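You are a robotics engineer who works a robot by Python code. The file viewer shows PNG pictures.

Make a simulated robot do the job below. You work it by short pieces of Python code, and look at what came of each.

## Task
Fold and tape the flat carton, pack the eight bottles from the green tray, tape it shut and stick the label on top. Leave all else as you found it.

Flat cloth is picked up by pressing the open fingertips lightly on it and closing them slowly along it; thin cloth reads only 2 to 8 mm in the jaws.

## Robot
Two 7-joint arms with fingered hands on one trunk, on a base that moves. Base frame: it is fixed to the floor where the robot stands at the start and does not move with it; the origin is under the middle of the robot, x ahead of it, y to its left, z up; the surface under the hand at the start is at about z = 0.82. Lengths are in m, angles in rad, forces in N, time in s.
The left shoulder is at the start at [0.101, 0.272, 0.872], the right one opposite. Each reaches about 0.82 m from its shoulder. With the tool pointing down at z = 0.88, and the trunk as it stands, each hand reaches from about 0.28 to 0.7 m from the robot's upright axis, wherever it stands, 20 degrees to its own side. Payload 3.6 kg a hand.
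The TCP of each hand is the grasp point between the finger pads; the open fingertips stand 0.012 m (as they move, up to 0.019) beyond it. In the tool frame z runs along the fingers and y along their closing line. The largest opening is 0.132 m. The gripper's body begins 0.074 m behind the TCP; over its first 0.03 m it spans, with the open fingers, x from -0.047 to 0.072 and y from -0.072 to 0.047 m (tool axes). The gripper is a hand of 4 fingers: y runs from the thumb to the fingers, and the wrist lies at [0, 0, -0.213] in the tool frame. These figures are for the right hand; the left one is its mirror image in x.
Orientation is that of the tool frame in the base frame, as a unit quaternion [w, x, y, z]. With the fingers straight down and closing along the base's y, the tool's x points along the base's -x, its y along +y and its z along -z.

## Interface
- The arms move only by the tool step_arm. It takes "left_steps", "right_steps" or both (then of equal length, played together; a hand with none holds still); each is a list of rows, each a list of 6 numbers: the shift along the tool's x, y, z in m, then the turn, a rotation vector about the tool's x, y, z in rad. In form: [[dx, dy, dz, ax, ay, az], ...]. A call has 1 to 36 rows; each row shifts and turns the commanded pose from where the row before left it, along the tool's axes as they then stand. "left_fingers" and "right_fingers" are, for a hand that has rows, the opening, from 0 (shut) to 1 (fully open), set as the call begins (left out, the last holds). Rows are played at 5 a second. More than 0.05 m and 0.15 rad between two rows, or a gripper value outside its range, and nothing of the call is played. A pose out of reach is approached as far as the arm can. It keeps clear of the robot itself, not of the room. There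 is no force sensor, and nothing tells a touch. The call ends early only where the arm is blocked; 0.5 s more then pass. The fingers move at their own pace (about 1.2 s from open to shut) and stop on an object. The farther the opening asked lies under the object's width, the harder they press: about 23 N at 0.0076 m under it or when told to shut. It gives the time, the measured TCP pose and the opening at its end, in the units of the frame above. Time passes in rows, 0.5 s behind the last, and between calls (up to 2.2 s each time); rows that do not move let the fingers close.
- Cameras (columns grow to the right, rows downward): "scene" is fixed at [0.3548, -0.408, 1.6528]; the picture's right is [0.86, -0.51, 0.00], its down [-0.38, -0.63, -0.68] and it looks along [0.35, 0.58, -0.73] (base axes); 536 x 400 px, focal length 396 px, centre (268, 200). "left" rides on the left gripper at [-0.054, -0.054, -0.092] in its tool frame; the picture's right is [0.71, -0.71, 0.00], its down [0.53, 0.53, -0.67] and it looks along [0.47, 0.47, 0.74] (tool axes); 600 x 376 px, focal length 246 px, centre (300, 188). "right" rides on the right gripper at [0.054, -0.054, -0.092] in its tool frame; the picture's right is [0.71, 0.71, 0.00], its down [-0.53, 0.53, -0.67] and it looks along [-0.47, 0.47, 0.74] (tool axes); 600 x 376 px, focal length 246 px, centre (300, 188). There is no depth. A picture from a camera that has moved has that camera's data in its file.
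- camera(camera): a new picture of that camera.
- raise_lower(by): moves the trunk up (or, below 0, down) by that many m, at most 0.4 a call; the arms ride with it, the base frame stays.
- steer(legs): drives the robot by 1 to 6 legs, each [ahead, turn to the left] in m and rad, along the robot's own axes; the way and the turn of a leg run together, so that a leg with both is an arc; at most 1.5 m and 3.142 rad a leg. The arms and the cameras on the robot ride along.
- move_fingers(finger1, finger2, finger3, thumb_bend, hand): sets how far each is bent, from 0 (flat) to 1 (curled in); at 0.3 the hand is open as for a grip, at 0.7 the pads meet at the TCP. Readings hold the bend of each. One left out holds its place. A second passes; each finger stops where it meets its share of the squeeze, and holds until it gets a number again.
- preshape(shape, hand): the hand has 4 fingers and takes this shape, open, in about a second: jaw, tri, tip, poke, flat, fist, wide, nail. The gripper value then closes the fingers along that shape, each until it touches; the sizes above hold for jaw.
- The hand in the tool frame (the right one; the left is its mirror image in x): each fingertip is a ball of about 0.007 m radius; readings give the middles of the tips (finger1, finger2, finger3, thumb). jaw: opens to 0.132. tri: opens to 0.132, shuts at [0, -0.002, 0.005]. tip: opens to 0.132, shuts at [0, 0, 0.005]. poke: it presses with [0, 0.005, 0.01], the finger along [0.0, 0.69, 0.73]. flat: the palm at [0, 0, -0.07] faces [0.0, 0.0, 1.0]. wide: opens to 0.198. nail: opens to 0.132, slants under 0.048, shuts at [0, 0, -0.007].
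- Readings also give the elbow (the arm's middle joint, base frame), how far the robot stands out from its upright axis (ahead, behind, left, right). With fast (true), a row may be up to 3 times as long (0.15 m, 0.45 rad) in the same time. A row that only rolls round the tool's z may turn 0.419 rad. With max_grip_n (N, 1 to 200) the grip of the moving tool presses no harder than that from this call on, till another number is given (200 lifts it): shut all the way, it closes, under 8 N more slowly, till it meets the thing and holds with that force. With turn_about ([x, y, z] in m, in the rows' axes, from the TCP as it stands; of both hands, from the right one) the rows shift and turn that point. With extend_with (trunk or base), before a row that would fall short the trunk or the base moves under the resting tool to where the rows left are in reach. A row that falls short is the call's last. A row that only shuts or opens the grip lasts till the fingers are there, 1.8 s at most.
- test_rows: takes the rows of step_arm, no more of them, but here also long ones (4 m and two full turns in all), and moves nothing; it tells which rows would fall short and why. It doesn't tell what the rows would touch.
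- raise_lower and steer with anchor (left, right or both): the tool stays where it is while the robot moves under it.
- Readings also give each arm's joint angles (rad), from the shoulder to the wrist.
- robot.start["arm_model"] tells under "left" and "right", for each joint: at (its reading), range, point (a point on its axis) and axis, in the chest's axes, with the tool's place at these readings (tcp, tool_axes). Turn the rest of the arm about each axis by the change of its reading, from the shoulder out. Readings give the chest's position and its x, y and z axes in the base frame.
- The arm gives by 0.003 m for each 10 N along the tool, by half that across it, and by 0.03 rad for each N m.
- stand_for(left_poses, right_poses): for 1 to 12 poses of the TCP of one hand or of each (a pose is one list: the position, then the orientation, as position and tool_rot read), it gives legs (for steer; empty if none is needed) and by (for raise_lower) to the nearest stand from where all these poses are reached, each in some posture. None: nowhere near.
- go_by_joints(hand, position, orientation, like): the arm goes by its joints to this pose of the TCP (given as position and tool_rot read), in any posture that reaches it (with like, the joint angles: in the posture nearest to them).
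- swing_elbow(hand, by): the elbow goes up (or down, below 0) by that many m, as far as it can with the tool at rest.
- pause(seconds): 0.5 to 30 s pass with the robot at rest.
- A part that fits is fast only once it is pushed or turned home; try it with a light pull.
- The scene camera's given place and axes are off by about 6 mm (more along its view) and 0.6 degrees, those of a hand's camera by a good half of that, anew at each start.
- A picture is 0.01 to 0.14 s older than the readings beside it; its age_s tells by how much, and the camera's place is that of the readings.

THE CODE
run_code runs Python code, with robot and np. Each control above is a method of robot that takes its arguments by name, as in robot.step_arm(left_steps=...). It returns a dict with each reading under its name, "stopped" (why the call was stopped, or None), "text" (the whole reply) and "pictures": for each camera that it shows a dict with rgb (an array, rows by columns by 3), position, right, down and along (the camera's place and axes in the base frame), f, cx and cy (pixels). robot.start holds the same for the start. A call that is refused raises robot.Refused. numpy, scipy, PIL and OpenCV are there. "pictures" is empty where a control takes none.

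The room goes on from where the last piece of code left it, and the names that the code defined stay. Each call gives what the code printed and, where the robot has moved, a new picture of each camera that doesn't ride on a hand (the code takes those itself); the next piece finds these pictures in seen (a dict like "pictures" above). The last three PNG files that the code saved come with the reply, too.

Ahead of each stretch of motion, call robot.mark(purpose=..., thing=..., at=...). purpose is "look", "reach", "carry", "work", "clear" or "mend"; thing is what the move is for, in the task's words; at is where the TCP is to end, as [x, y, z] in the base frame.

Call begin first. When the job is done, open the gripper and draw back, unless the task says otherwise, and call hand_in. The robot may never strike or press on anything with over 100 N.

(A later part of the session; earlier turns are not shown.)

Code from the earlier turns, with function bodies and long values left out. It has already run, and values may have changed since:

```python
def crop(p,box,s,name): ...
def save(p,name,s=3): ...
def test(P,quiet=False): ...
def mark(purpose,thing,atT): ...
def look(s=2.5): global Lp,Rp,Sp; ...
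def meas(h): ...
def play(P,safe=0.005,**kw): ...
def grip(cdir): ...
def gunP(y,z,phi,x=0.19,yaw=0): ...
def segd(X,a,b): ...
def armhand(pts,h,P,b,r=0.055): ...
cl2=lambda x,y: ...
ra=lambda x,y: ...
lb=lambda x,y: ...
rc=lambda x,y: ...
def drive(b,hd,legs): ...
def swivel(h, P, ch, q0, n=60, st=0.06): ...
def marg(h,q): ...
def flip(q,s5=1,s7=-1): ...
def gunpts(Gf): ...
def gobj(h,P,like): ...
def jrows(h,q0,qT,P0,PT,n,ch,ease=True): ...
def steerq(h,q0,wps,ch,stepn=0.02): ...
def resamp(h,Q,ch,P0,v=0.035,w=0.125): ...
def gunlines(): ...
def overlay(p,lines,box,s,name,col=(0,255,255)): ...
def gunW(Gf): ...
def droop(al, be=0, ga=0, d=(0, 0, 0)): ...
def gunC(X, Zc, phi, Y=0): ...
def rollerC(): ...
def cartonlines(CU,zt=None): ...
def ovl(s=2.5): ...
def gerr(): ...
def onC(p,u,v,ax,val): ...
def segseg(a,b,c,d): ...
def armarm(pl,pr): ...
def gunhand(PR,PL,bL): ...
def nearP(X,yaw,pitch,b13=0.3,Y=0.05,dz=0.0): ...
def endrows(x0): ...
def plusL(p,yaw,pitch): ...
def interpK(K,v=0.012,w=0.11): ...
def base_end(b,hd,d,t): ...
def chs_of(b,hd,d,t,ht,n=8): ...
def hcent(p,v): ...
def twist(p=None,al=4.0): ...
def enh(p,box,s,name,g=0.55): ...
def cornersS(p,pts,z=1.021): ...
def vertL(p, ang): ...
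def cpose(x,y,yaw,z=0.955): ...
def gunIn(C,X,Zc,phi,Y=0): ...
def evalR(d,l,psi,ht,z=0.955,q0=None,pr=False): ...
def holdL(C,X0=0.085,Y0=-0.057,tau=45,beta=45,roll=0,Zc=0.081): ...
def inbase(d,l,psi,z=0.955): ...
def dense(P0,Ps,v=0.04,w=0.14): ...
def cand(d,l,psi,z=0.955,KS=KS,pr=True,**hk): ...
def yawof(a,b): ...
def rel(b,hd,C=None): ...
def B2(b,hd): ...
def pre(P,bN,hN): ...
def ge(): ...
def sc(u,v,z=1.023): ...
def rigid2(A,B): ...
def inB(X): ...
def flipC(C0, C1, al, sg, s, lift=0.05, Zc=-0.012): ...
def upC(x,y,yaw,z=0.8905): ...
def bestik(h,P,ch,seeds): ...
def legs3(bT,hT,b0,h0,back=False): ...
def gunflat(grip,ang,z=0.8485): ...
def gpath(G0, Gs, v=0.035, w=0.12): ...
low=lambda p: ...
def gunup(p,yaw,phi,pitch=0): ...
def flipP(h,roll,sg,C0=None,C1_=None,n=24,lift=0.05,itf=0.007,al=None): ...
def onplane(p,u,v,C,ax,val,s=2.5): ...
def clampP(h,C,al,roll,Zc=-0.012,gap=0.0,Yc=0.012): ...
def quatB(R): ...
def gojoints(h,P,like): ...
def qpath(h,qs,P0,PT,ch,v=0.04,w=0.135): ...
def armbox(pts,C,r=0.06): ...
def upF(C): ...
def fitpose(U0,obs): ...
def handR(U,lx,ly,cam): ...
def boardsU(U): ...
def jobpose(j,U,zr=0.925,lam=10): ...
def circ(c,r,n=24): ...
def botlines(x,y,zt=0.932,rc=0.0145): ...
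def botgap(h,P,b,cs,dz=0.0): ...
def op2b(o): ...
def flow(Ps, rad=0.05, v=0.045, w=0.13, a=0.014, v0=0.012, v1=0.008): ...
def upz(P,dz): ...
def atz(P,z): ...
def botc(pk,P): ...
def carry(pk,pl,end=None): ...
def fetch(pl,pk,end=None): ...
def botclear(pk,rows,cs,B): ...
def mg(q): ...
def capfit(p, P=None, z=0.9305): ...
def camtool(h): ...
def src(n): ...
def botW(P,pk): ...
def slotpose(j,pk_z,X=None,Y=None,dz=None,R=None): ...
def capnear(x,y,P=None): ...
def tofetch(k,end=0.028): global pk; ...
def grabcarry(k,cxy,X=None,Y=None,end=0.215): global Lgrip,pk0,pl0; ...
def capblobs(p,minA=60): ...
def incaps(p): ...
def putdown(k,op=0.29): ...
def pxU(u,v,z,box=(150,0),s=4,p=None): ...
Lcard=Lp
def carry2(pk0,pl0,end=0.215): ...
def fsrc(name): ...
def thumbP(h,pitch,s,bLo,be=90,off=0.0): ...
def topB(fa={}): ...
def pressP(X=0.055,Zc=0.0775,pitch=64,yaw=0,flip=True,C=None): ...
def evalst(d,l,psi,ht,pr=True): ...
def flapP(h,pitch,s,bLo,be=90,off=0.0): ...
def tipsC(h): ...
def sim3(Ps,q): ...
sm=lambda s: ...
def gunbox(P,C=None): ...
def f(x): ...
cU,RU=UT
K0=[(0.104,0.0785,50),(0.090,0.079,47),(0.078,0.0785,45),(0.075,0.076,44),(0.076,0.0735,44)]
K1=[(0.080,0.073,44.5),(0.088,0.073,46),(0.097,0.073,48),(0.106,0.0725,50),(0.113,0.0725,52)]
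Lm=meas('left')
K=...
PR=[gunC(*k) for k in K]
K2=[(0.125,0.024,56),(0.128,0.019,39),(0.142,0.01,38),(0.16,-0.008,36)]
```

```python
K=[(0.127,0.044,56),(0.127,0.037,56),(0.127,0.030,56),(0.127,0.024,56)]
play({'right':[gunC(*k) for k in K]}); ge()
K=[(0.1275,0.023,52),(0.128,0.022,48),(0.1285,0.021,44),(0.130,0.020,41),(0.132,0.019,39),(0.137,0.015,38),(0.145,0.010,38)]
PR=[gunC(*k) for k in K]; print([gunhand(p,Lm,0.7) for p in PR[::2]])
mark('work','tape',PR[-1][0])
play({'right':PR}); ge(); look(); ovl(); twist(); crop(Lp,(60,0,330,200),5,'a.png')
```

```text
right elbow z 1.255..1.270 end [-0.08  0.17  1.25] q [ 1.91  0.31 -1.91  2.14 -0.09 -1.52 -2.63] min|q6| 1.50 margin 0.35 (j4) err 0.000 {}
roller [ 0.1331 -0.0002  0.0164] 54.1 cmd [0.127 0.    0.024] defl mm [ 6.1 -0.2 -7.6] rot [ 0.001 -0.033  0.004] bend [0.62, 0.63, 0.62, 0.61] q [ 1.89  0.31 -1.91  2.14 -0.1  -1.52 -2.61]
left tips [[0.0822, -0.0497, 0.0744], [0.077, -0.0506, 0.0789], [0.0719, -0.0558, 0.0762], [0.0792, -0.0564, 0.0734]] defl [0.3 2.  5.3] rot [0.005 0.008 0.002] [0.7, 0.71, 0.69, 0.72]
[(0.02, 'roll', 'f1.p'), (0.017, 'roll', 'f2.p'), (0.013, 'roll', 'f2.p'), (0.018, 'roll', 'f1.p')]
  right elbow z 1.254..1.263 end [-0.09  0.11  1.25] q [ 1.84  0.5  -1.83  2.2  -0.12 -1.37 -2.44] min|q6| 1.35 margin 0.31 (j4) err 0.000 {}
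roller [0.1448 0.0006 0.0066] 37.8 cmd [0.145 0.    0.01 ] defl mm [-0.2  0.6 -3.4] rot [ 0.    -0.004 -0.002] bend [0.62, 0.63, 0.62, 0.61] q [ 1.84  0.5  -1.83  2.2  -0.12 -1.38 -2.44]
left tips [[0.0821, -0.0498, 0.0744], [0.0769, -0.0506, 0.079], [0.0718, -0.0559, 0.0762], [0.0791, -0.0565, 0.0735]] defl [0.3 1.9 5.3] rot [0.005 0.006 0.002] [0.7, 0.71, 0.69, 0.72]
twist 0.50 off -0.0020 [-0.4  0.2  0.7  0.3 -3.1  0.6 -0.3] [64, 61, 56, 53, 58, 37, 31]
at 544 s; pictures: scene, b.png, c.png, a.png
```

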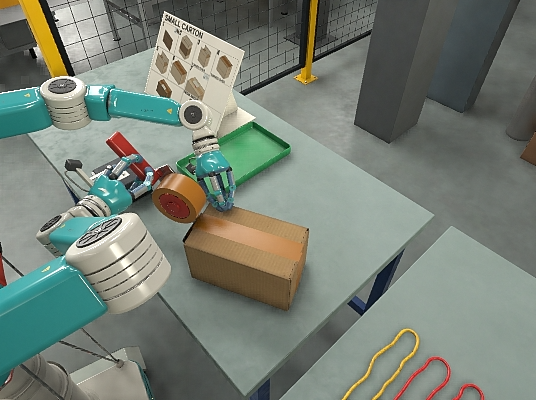

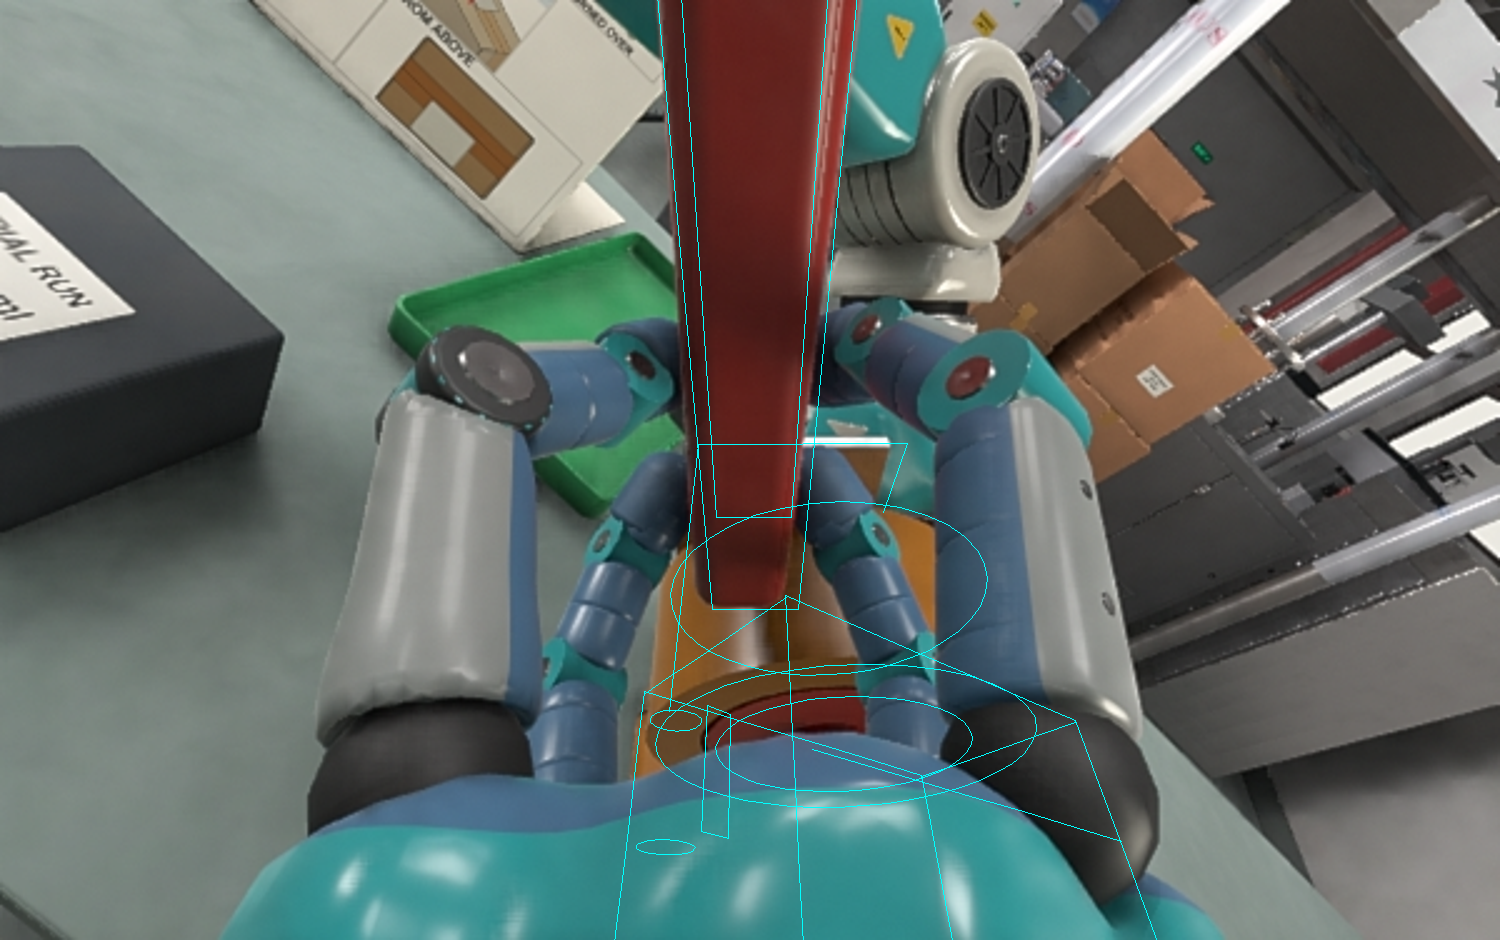

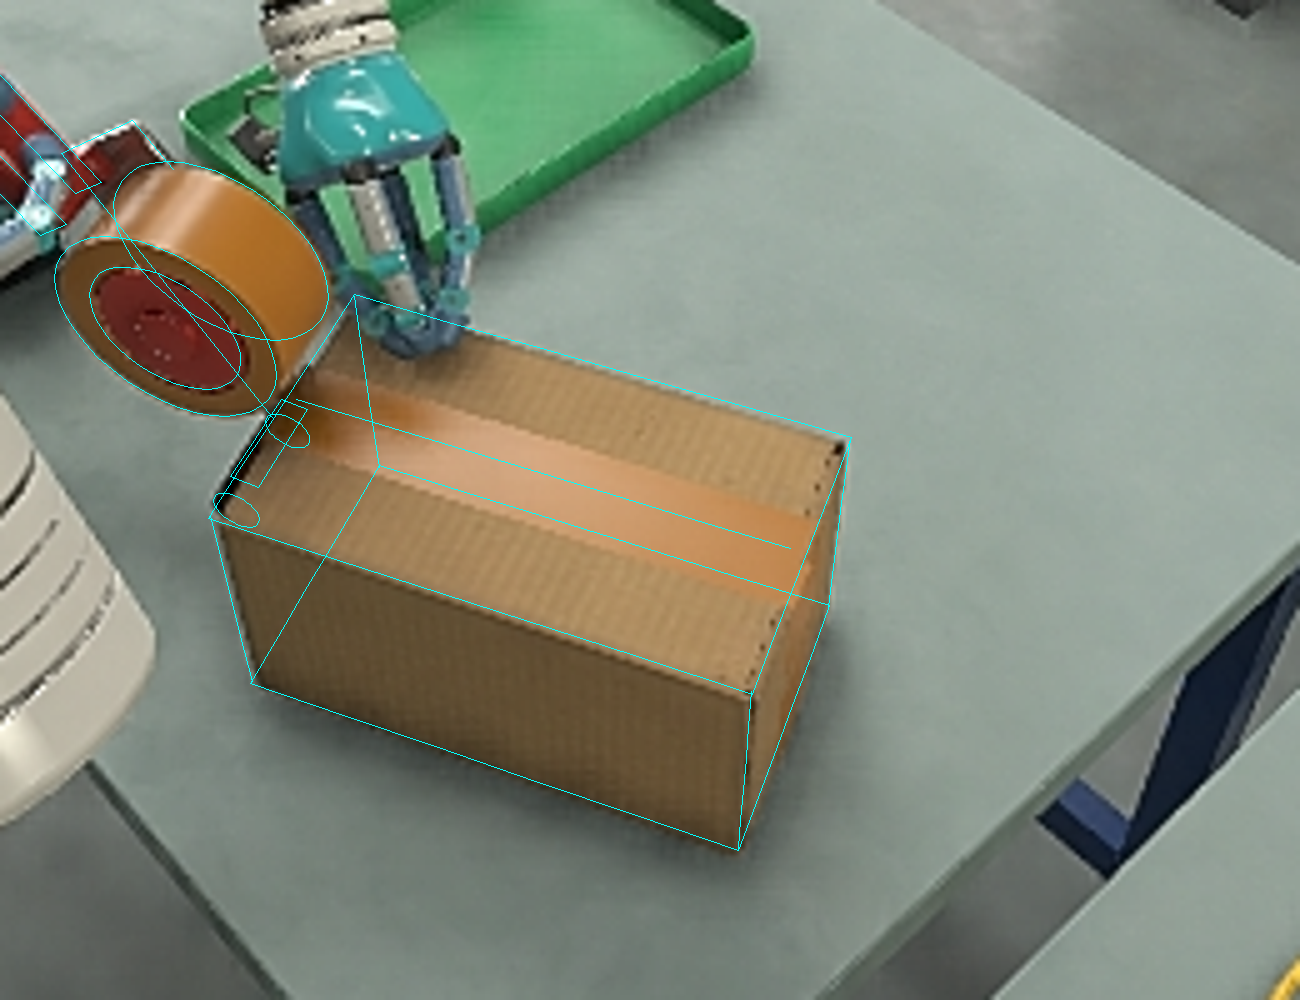

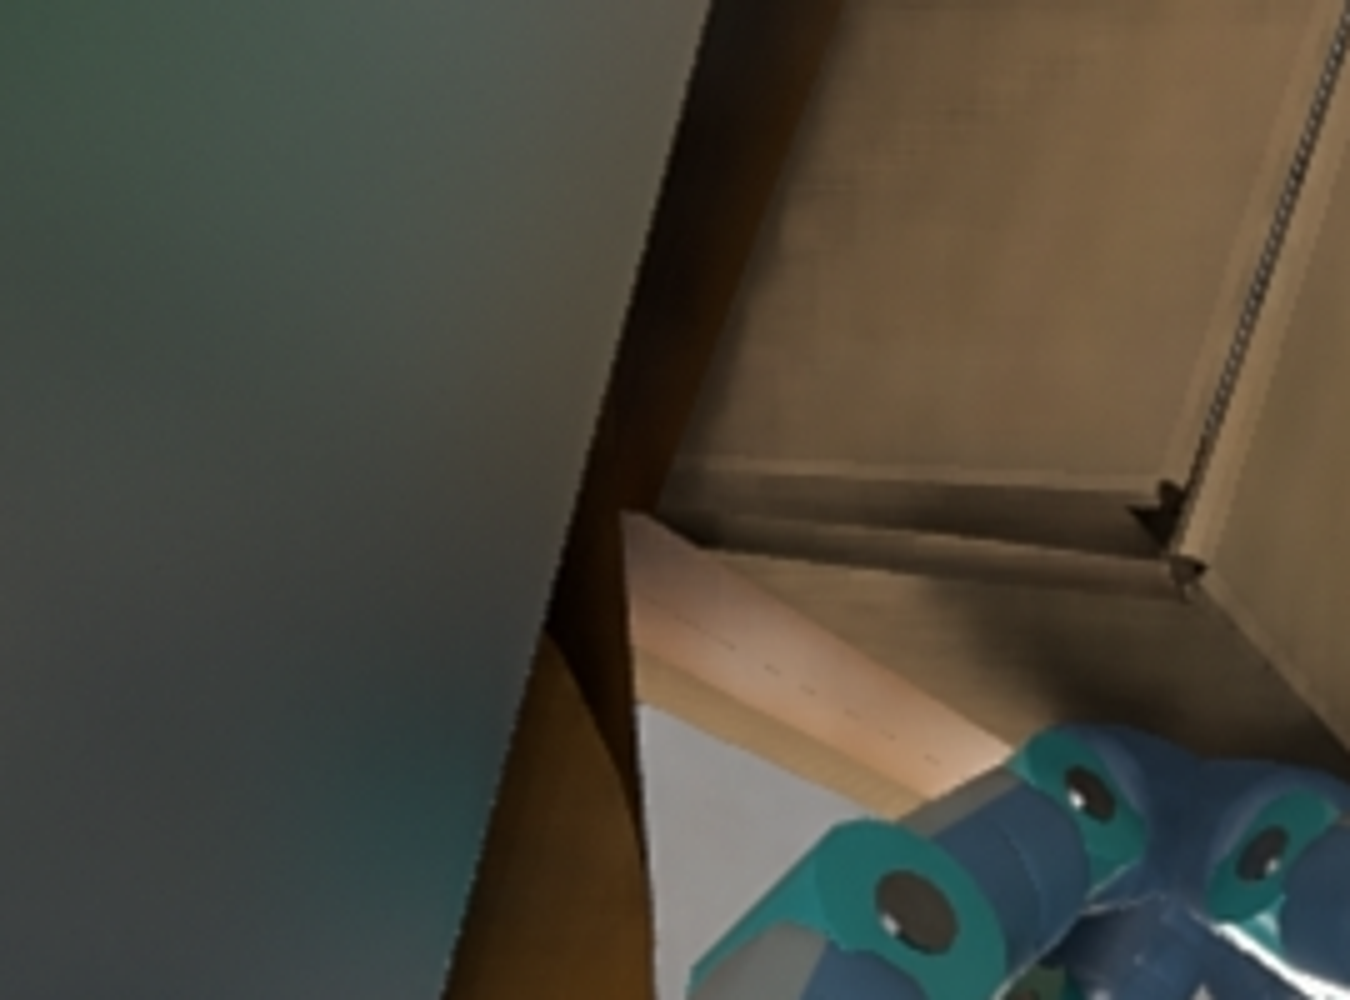

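```python
K=[(0.150,0.003,37),(0.156,-0.004,36),(0.163,-0.008,36)]
play({'right':[gunC(*k) for k in K]}); ge()
K=[(0.169,-0.002,37),(0.172,0.012,38),(0.171,0.028,38),(0.168,0.044,37),(0.165,0.056,36)]
PR=[gunC(*k) for k in K]; print([gunhand(p,Lm,0.7) for p in PR])
mark('clear','tape gun',PR[-1][0])
play({'right':PR}); ge(); look(); ovl(); save(Lp,'a.png',2.5)
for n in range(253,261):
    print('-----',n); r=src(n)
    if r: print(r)
```

```text
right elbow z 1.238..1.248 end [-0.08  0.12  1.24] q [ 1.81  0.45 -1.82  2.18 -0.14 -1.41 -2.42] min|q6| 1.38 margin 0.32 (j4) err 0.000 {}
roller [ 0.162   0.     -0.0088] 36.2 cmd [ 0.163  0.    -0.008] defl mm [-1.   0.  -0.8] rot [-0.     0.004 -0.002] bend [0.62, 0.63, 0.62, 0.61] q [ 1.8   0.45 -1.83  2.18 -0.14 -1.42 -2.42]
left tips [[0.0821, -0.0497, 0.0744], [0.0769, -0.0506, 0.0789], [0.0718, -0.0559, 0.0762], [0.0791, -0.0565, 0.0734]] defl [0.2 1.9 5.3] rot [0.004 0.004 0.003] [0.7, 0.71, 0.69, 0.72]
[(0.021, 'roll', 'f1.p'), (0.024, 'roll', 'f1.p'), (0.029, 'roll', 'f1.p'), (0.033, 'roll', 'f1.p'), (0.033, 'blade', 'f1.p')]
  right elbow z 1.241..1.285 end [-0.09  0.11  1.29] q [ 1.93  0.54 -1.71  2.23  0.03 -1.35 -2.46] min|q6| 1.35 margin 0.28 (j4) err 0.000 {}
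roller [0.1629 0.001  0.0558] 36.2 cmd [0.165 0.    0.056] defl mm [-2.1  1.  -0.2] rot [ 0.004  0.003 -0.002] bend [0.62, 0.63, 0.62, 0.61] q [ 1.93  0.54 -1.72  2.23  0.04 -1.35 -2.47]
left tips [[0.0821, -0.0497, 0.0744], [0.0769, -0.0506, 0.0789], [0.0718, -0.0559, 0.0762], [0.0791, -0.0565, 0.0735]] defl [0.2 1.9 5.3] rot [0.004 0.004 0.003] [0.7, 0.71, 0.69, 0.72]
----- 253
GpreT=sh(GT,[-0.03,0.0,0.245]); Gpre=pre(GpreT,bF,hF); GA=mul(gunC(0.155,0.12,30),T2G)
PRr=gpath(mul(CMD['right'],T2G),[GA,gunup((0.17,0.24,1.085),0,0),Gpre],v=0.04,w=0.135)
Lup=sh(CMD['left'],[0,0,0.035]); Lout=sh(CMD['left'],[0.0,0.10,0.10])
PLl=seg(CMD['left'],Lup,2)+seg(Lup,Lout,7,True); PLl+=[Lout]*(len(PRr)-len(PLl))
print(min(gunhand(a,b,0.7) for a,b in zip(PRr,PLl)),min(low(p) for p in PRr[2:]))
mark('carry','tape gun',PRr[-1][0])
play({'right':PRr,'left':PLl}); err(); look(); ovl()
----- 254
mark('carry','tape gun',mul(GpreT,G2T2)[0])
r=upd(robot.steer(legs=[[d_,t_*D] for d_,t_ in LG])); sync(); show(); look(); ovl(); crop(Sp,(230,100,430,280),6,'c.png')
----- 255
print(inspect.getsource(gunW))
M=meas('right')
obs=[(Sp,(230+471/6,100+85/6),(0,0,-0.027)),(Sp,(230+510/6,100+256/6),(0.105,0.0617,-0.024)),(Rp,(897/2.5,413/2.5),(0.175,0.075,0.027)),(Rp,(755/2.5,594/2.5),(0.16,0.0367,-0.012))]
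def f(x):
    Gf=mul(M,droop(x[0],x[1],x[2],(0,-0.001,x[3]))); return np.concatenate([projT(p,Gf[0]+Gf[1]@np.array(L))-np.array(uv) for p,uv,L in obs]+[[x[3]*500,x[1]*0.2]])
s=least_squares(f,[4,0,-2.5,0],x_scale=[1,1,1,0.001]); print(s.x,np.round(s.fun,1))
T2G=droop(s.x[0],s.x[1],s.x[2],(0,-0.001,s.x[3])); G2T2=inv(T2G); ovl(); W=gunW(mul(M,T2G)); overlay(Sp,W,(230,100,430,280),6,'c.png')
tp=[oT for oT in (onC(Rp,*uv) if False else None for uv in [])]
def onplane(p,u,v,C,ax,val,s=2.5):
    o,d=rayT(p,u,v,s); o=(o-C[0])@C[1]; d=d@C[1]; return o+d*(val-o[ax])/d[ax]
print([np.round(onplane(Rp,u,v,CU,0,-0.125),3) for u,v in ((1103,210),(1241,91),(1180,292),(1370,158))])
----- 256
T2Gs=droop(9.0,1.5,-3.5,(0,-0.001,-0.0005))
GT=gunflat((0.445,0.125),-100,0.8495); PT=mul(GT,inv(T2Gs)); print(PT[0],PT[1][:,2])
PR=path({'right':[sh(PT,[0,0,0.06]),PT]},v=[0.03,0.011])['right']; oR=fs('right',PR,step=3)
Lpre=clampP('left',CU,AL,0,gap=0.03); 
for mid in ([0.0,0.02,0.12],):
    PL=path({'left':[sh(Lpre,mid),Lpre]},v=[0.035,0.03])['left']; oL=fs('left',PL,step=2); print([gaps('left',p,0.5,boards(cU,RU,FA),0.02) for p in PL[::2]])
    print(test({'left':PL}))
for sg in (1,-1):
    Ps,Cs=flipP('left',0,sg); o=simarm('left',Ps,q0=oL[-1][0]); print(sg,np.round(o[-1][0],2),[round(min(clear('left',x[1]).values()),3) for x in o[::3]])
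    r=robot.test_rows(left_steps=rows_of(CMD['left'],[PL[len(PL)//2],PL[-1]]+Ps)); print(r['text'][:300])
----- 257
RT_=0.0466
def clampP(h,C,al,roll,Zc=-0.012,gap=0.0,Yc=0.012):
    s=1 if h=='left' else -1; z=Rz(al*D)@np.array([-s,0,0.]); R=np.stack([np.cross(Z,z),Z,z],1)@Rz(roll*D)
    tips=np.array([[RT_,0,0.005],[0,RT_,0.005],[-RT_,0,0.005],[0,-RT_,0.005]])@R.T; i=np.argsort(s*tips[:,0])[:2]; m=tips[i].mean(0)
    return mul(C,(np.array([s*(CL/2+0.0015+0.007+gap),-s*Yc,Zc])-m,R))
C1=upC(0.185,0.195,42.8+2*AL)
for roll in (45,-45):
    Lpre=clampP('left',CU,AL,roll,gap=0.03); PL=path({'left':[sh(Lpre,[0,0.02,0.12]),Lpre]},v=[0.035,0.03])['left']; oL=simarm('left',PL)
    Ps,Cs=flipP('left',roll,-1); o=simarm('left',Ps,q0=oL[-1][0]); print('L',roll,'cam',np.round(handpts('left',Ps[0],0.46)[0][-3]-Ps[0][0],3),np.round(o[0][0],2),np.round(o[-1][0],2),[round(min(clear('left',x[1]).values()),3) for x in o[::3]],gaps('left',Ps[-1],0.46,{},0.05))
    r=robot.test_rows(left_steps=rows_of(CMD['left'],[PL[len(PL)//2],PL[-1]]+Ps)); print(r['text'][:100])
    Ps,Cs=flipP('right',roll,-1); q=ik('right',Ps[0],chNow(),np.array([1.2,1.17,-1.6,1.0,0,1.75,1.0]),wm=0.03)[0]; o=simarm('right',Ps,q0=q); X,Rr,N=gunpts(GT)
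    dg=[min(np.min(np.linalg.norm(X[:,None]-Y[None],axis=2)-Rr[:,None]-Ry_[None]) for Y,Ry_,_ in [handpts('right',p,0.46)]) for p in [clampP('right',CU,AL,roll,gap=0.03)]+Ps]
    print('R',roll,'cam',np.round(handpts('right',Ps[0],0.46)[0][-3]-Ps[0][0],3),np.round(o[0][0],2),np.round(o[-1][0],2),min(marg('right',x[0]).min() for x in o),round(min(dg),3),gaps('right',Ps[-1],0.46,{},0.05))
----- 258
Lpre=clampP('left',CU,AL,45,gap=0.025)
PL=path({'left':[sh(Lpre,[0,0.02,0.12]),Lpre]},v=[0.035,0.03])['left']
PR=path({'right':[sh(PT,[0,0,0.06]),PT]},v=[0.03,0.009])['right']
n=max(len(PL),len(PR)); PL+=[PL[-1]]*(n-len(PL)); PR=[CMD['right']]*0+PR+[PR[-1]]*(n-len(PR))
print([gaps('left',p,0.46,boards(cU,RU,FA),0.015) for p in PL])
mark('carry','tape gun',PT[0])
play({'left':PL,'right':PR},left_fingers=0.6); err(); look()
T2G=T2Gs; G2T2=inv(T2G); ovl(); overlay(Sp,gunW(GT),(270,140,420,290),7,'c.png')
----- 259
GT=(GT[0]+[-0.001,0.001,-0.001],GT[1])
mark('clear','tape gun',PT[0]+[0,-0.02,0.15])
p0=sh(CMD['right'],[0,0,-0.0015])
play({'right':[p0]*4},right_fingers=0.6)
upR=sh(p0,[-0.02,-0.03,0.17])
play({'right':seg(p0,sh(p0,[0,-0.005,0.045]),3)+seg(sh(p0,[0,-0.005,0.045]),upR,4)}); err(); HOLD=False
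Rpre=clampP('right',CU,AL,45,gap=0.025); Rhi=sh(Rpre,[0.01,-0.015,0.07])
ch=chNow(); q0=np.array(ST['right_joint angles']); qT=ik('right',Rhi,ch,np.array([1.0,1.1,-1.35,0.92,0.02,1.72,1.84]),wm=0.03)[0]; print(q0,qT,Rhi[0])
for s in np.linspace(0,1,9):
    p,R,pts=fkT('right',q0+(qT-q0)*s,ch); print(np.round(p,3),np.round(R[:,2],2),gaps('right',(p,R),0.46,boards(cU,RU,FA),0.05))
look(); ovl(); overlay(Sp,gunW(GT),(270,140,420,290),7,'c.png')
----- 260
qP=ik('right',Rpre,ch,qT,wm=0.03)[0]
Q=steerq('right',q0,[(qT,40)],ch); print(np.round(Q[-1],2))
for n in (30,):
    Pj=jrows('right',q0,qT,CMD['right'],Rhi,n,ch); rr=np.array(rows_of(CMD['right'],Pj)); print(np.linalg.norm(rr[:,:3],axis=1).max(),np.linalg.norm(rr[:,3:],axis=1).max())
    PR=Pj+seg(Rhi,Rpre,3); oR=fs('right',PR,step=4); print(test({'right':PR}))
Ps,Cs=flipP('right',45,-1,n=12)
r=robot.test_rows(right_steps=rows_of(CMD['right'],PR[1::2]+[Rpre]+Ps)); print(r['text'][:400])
at 546 s; pictures: scene, b.png, c.png, a.png
```

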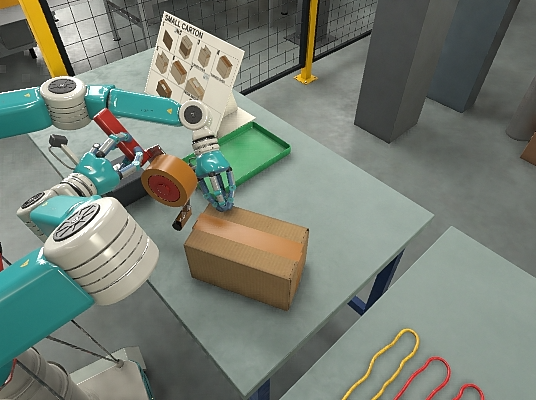

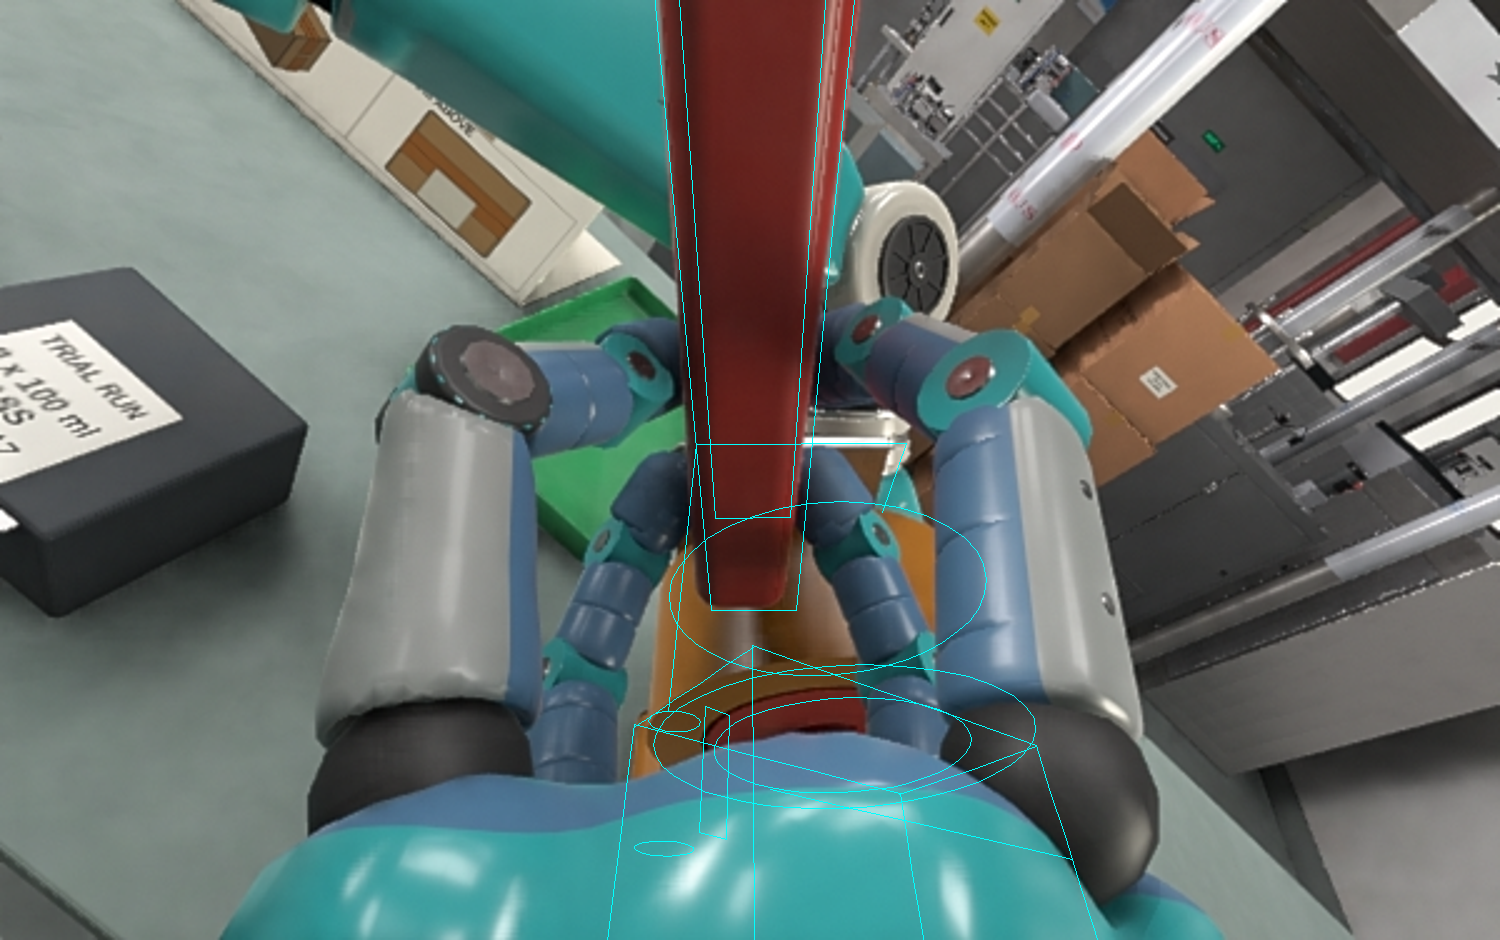

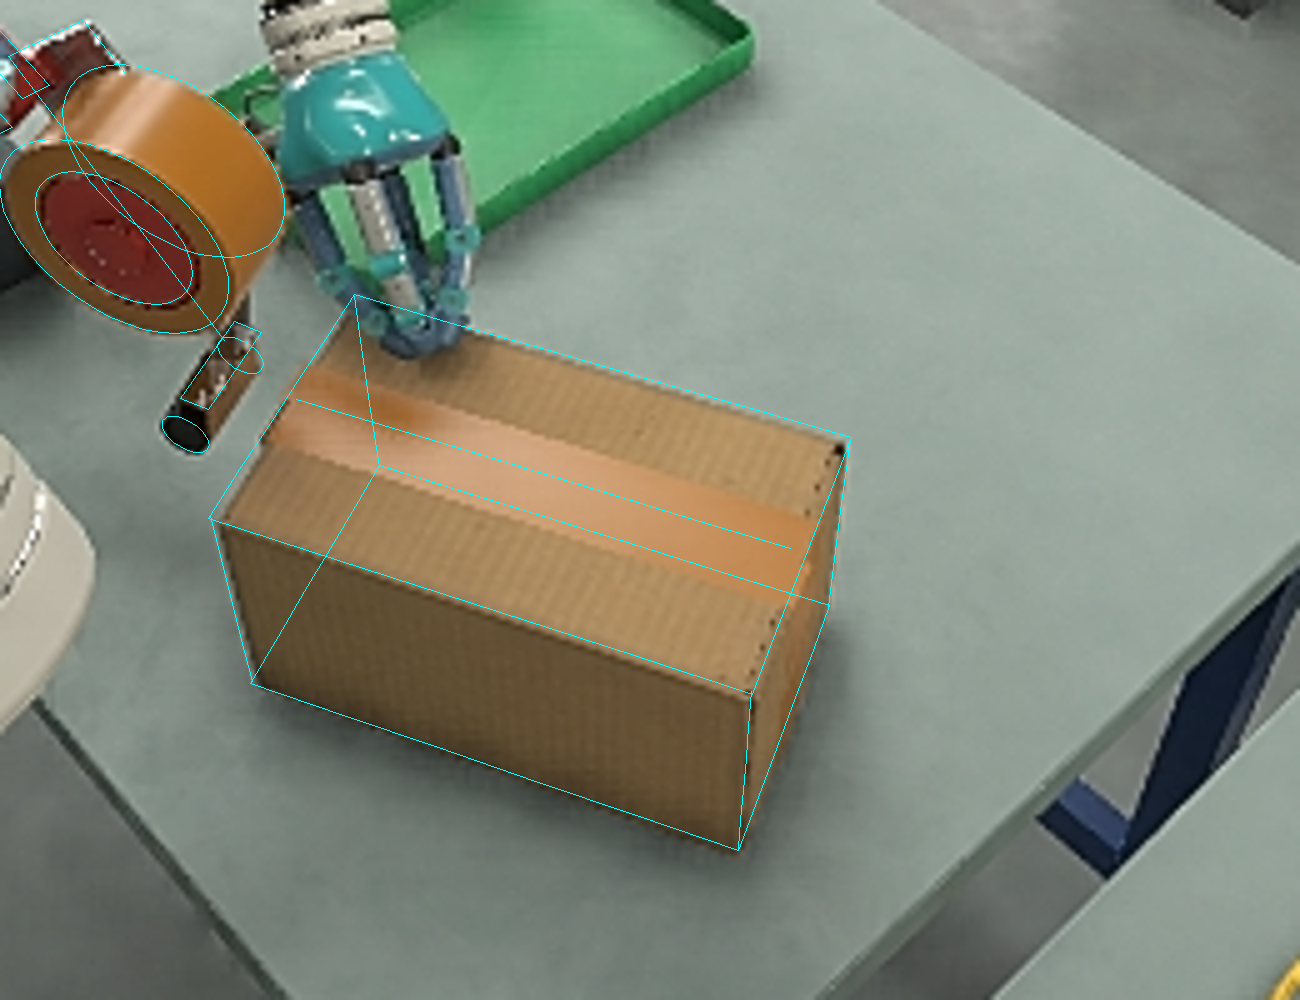

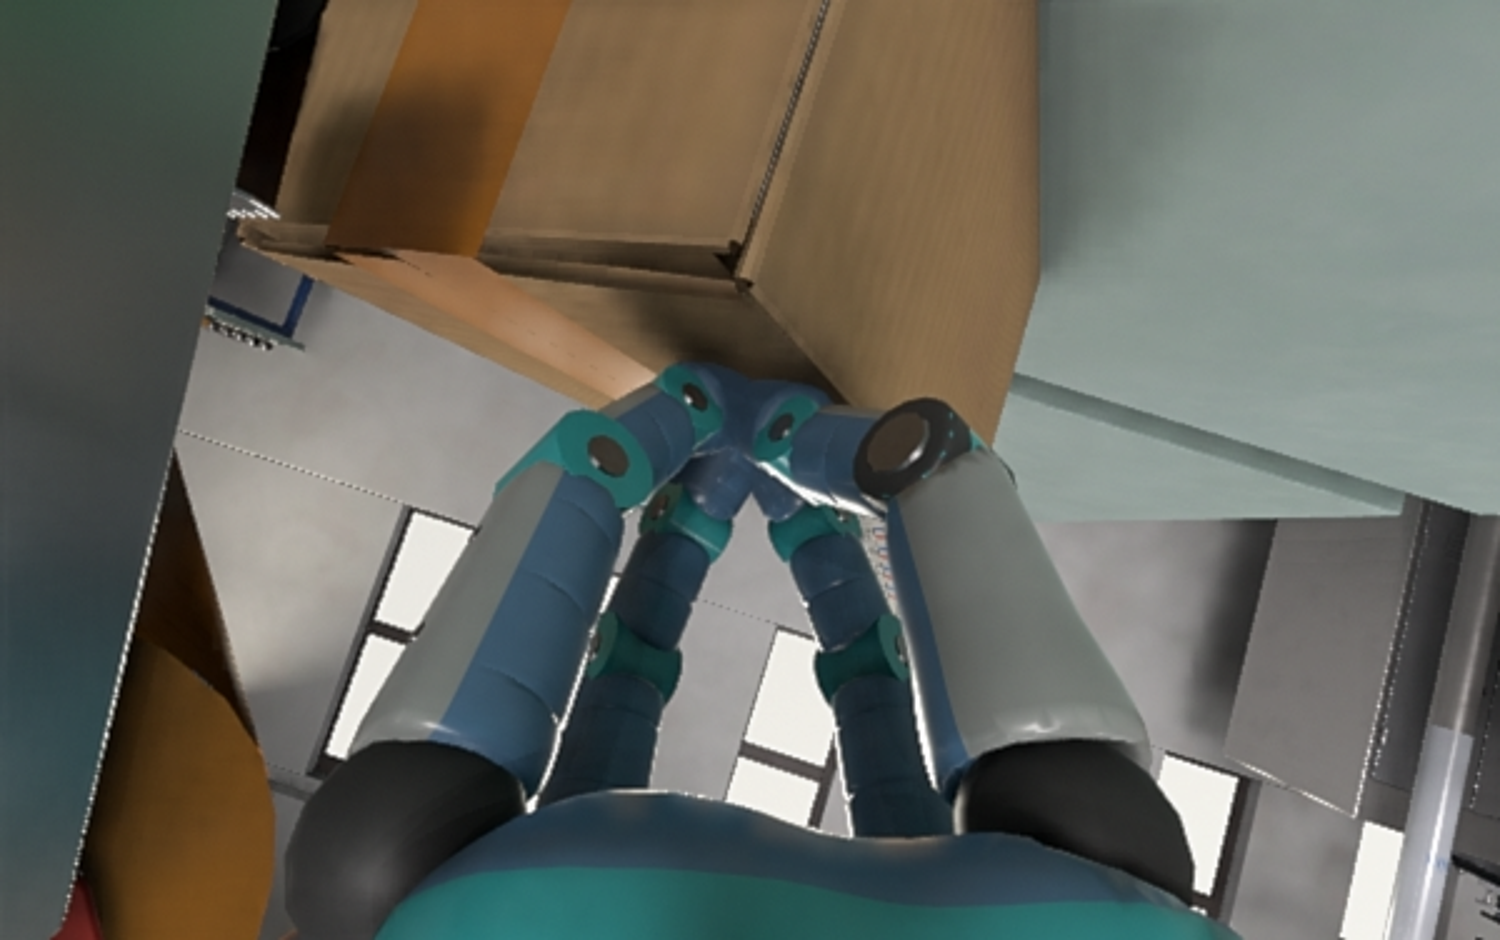

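```python
print(np.round(RU,3),cU)
save(Lcard,'a.png',2.5)
crop(Rp,(140,25,230,115),12,'b.png')
crop(Rp,(0,95,135,260),7,'c.png')
for n in ['fj','gpath','gunflat','gunup','pre','legs3','base_end','rel','droop','qpath','sim3','simarm','ik','gaps','fs','foresee','clear','low','T3','topview']:
    try: print(fsrc(n))
    except Exception as e: print(n,'ERR',e)
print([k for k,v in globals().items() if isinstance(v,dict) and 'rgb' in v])
```

```text
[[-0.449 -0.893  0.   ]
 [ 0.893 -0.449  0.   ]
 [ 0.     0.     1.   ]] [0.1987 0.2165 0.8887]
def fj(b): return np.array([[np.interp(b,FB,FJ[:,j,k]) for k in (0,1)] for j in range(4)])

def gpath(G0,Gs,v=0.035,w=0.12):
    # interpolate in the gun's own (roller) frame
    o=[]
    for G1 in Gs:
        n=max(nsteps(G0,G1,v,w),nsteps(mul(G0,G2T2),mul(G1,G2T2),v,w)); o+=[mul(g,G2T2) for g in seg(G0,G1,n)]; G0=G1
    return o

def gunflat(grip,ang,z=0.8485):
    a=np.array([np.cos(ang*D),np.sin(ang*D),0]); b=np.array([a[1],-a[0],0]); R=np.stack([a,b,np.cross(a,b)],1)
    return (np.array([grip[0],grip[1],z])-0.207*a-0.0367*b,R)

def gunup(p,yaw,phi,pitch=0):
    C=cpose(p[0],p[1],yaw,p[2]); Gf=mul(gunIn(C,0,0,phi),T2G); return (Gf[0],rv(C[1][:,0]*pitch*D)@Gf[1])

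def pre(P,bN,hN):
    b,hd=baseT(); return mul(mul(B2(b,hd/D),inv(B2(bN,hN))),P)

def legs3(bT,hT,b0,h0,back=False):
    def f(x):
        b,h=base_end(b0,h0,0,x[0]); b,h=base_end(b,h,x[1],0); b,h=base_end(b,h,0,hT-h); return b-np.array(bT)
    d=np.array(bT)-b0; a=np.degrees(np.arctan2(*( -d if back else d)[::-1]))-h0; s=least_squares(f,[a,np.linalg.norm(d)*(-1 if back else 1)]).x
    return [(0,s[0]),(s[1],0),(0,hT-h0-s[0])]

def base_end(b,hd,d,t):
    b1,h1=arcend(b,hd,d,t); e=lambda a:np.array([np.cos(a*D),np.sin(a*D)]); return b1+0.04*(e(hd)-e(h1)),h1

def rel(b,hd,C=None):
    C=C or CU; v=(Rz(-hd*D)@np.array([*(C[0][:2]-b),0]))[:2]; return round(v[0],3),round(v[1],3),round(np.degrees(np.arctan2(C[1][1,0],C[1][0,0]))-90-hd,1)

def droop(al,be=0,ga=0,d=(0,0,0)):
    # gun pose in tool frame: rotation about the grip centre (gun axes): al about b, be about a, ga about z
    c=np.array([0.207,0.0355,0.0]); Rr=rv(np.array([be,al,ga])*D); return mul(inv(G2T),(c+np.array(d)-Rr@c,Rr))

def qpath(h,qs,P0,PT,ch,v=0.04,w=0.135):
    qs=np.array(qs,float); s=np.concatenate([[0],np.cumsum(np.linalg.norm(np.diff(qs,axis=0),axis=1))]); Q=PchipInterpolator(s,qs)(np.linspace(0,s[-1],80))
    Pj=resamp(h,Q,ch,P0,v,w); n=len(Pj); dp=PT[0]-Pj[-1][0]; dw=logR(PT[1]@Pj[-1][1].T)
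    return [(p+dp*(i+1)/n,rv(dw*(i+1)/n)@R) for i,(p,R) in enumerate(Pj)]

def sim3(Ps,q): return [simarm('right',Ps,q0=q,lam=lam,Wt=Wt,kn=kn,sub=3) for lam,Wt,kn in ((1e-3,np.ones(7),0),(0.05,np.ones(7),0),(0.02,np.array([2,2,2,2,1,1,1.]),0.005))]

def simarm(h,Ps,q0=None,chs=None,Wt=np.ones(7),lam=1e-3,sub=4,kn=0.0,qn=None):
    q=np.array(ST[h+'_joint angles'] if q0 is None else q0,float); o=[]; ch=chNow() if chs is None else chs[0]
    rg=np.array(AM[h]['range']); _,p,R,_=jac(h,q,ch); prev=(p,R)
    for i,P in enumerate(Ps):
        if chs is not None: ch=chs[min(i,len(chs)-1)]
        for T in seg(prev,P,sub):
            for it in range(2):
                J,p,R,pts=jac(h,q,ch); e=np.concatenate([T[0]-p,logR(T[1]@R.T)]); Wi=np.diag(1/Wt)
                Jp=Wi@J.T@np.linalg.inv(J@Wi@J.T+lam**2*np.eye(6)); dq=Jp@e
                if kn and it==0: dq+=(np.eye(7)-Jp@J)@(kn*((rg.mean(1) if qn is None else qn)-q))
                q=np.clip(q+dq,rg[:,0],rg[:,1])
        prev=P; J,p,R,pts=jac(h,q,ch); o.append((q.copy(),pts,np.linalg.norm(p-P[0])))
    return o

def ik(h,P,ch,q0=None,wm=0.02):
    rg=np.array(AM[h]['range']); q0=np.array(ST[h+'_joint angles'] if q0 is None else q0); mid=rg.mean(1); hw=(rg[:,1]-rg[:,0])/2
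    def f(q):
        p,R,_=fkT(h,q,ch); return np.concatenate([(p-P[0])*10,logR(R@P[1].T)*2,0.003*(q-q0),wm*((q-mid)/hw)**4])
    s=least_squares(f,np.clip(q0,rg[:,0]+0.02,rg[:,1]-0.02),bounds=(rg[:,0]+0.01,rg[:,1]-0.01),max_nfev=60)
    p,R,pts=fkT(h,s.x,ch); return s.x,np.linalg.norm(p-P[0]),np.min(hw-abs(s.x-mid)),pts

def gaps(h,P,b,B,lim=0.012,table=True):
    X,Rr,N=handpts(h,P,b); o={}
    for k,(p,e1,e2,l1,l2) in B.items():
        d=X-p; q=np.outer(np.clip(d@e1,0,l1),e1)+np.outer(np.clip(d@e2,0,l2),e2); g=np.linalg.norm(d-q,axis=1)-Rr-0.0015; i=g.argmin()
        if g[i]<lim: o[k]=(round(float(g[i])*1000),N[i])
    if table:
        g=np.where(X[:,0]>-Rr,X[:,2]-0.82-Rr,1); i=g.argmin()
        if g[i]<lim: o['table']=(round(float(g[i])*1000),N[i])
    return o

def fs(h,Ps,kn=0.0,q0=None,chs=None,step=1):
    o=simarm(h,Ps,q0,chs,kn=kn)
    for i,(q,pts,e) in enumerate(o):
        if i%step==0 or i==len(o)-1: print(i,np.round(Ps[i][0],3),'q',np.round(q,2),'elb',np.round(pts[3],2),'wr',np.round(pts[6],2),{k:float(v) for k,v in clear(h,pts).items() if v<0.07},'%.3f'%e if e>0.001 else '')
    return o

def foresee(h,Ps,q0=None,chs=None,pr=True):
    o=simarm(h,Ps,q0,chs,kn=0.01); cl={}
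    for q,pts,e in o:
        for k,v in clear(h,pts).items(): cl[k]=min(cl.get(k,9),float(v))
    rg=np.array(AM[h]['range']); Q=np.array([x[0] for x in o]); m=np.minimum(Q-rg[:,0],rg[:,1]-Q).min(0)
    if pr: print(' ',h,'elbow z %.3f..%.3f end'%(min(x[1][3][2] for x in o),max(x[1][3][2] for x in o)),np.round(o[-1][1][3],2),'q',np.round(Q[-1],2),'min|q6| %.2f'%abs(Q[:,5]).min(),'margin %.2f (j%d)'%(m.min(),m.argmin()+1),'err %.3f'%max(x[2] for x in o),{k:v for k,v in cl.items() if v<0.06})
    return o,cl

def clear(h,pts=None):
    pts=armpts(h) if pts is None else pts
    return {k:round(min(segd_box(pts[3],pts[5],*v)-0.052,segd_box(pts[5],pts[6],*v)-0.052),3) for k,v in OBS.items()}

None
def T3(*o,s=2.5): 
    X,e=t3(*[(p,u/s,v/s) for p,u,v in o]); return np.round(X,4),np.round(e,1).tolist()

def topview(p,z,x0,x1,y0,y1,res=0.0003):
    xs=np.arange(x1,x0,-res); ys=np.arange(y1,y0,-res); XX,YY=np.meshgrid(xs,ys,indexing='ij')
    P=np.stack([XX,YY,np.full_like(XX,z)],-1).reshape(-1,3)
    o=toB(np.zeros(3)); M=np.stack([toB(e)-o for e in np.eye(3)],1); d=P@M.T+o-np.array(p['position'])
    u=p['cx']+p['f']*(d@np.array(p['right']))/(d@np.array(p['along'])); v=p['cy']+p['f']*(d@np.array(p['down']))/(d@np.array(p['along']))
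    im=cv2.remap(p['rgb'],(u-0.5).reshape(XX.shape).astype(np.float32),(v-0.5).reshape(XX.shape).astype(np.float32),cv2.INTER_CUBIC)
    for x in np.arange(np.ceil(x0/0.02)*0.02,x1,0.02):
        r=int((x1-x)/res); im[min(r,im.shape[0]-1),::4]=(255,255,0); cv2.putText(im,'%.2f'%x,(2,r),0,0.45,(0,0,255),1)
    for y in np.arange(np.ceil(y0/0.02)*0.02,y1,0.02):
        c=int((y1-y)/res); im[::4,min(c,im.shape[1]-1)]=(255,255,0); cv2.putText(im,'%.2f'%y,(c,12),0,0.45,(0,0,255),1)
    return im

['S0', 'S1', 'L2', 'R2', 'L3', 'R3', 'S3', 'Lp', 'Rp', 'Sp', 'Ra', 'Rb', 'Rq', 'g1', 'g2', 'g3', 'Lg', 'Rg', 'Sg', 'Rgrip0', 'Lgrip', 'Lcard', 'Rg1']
at 546 s; pictures: a.png, b.png, c.png
```

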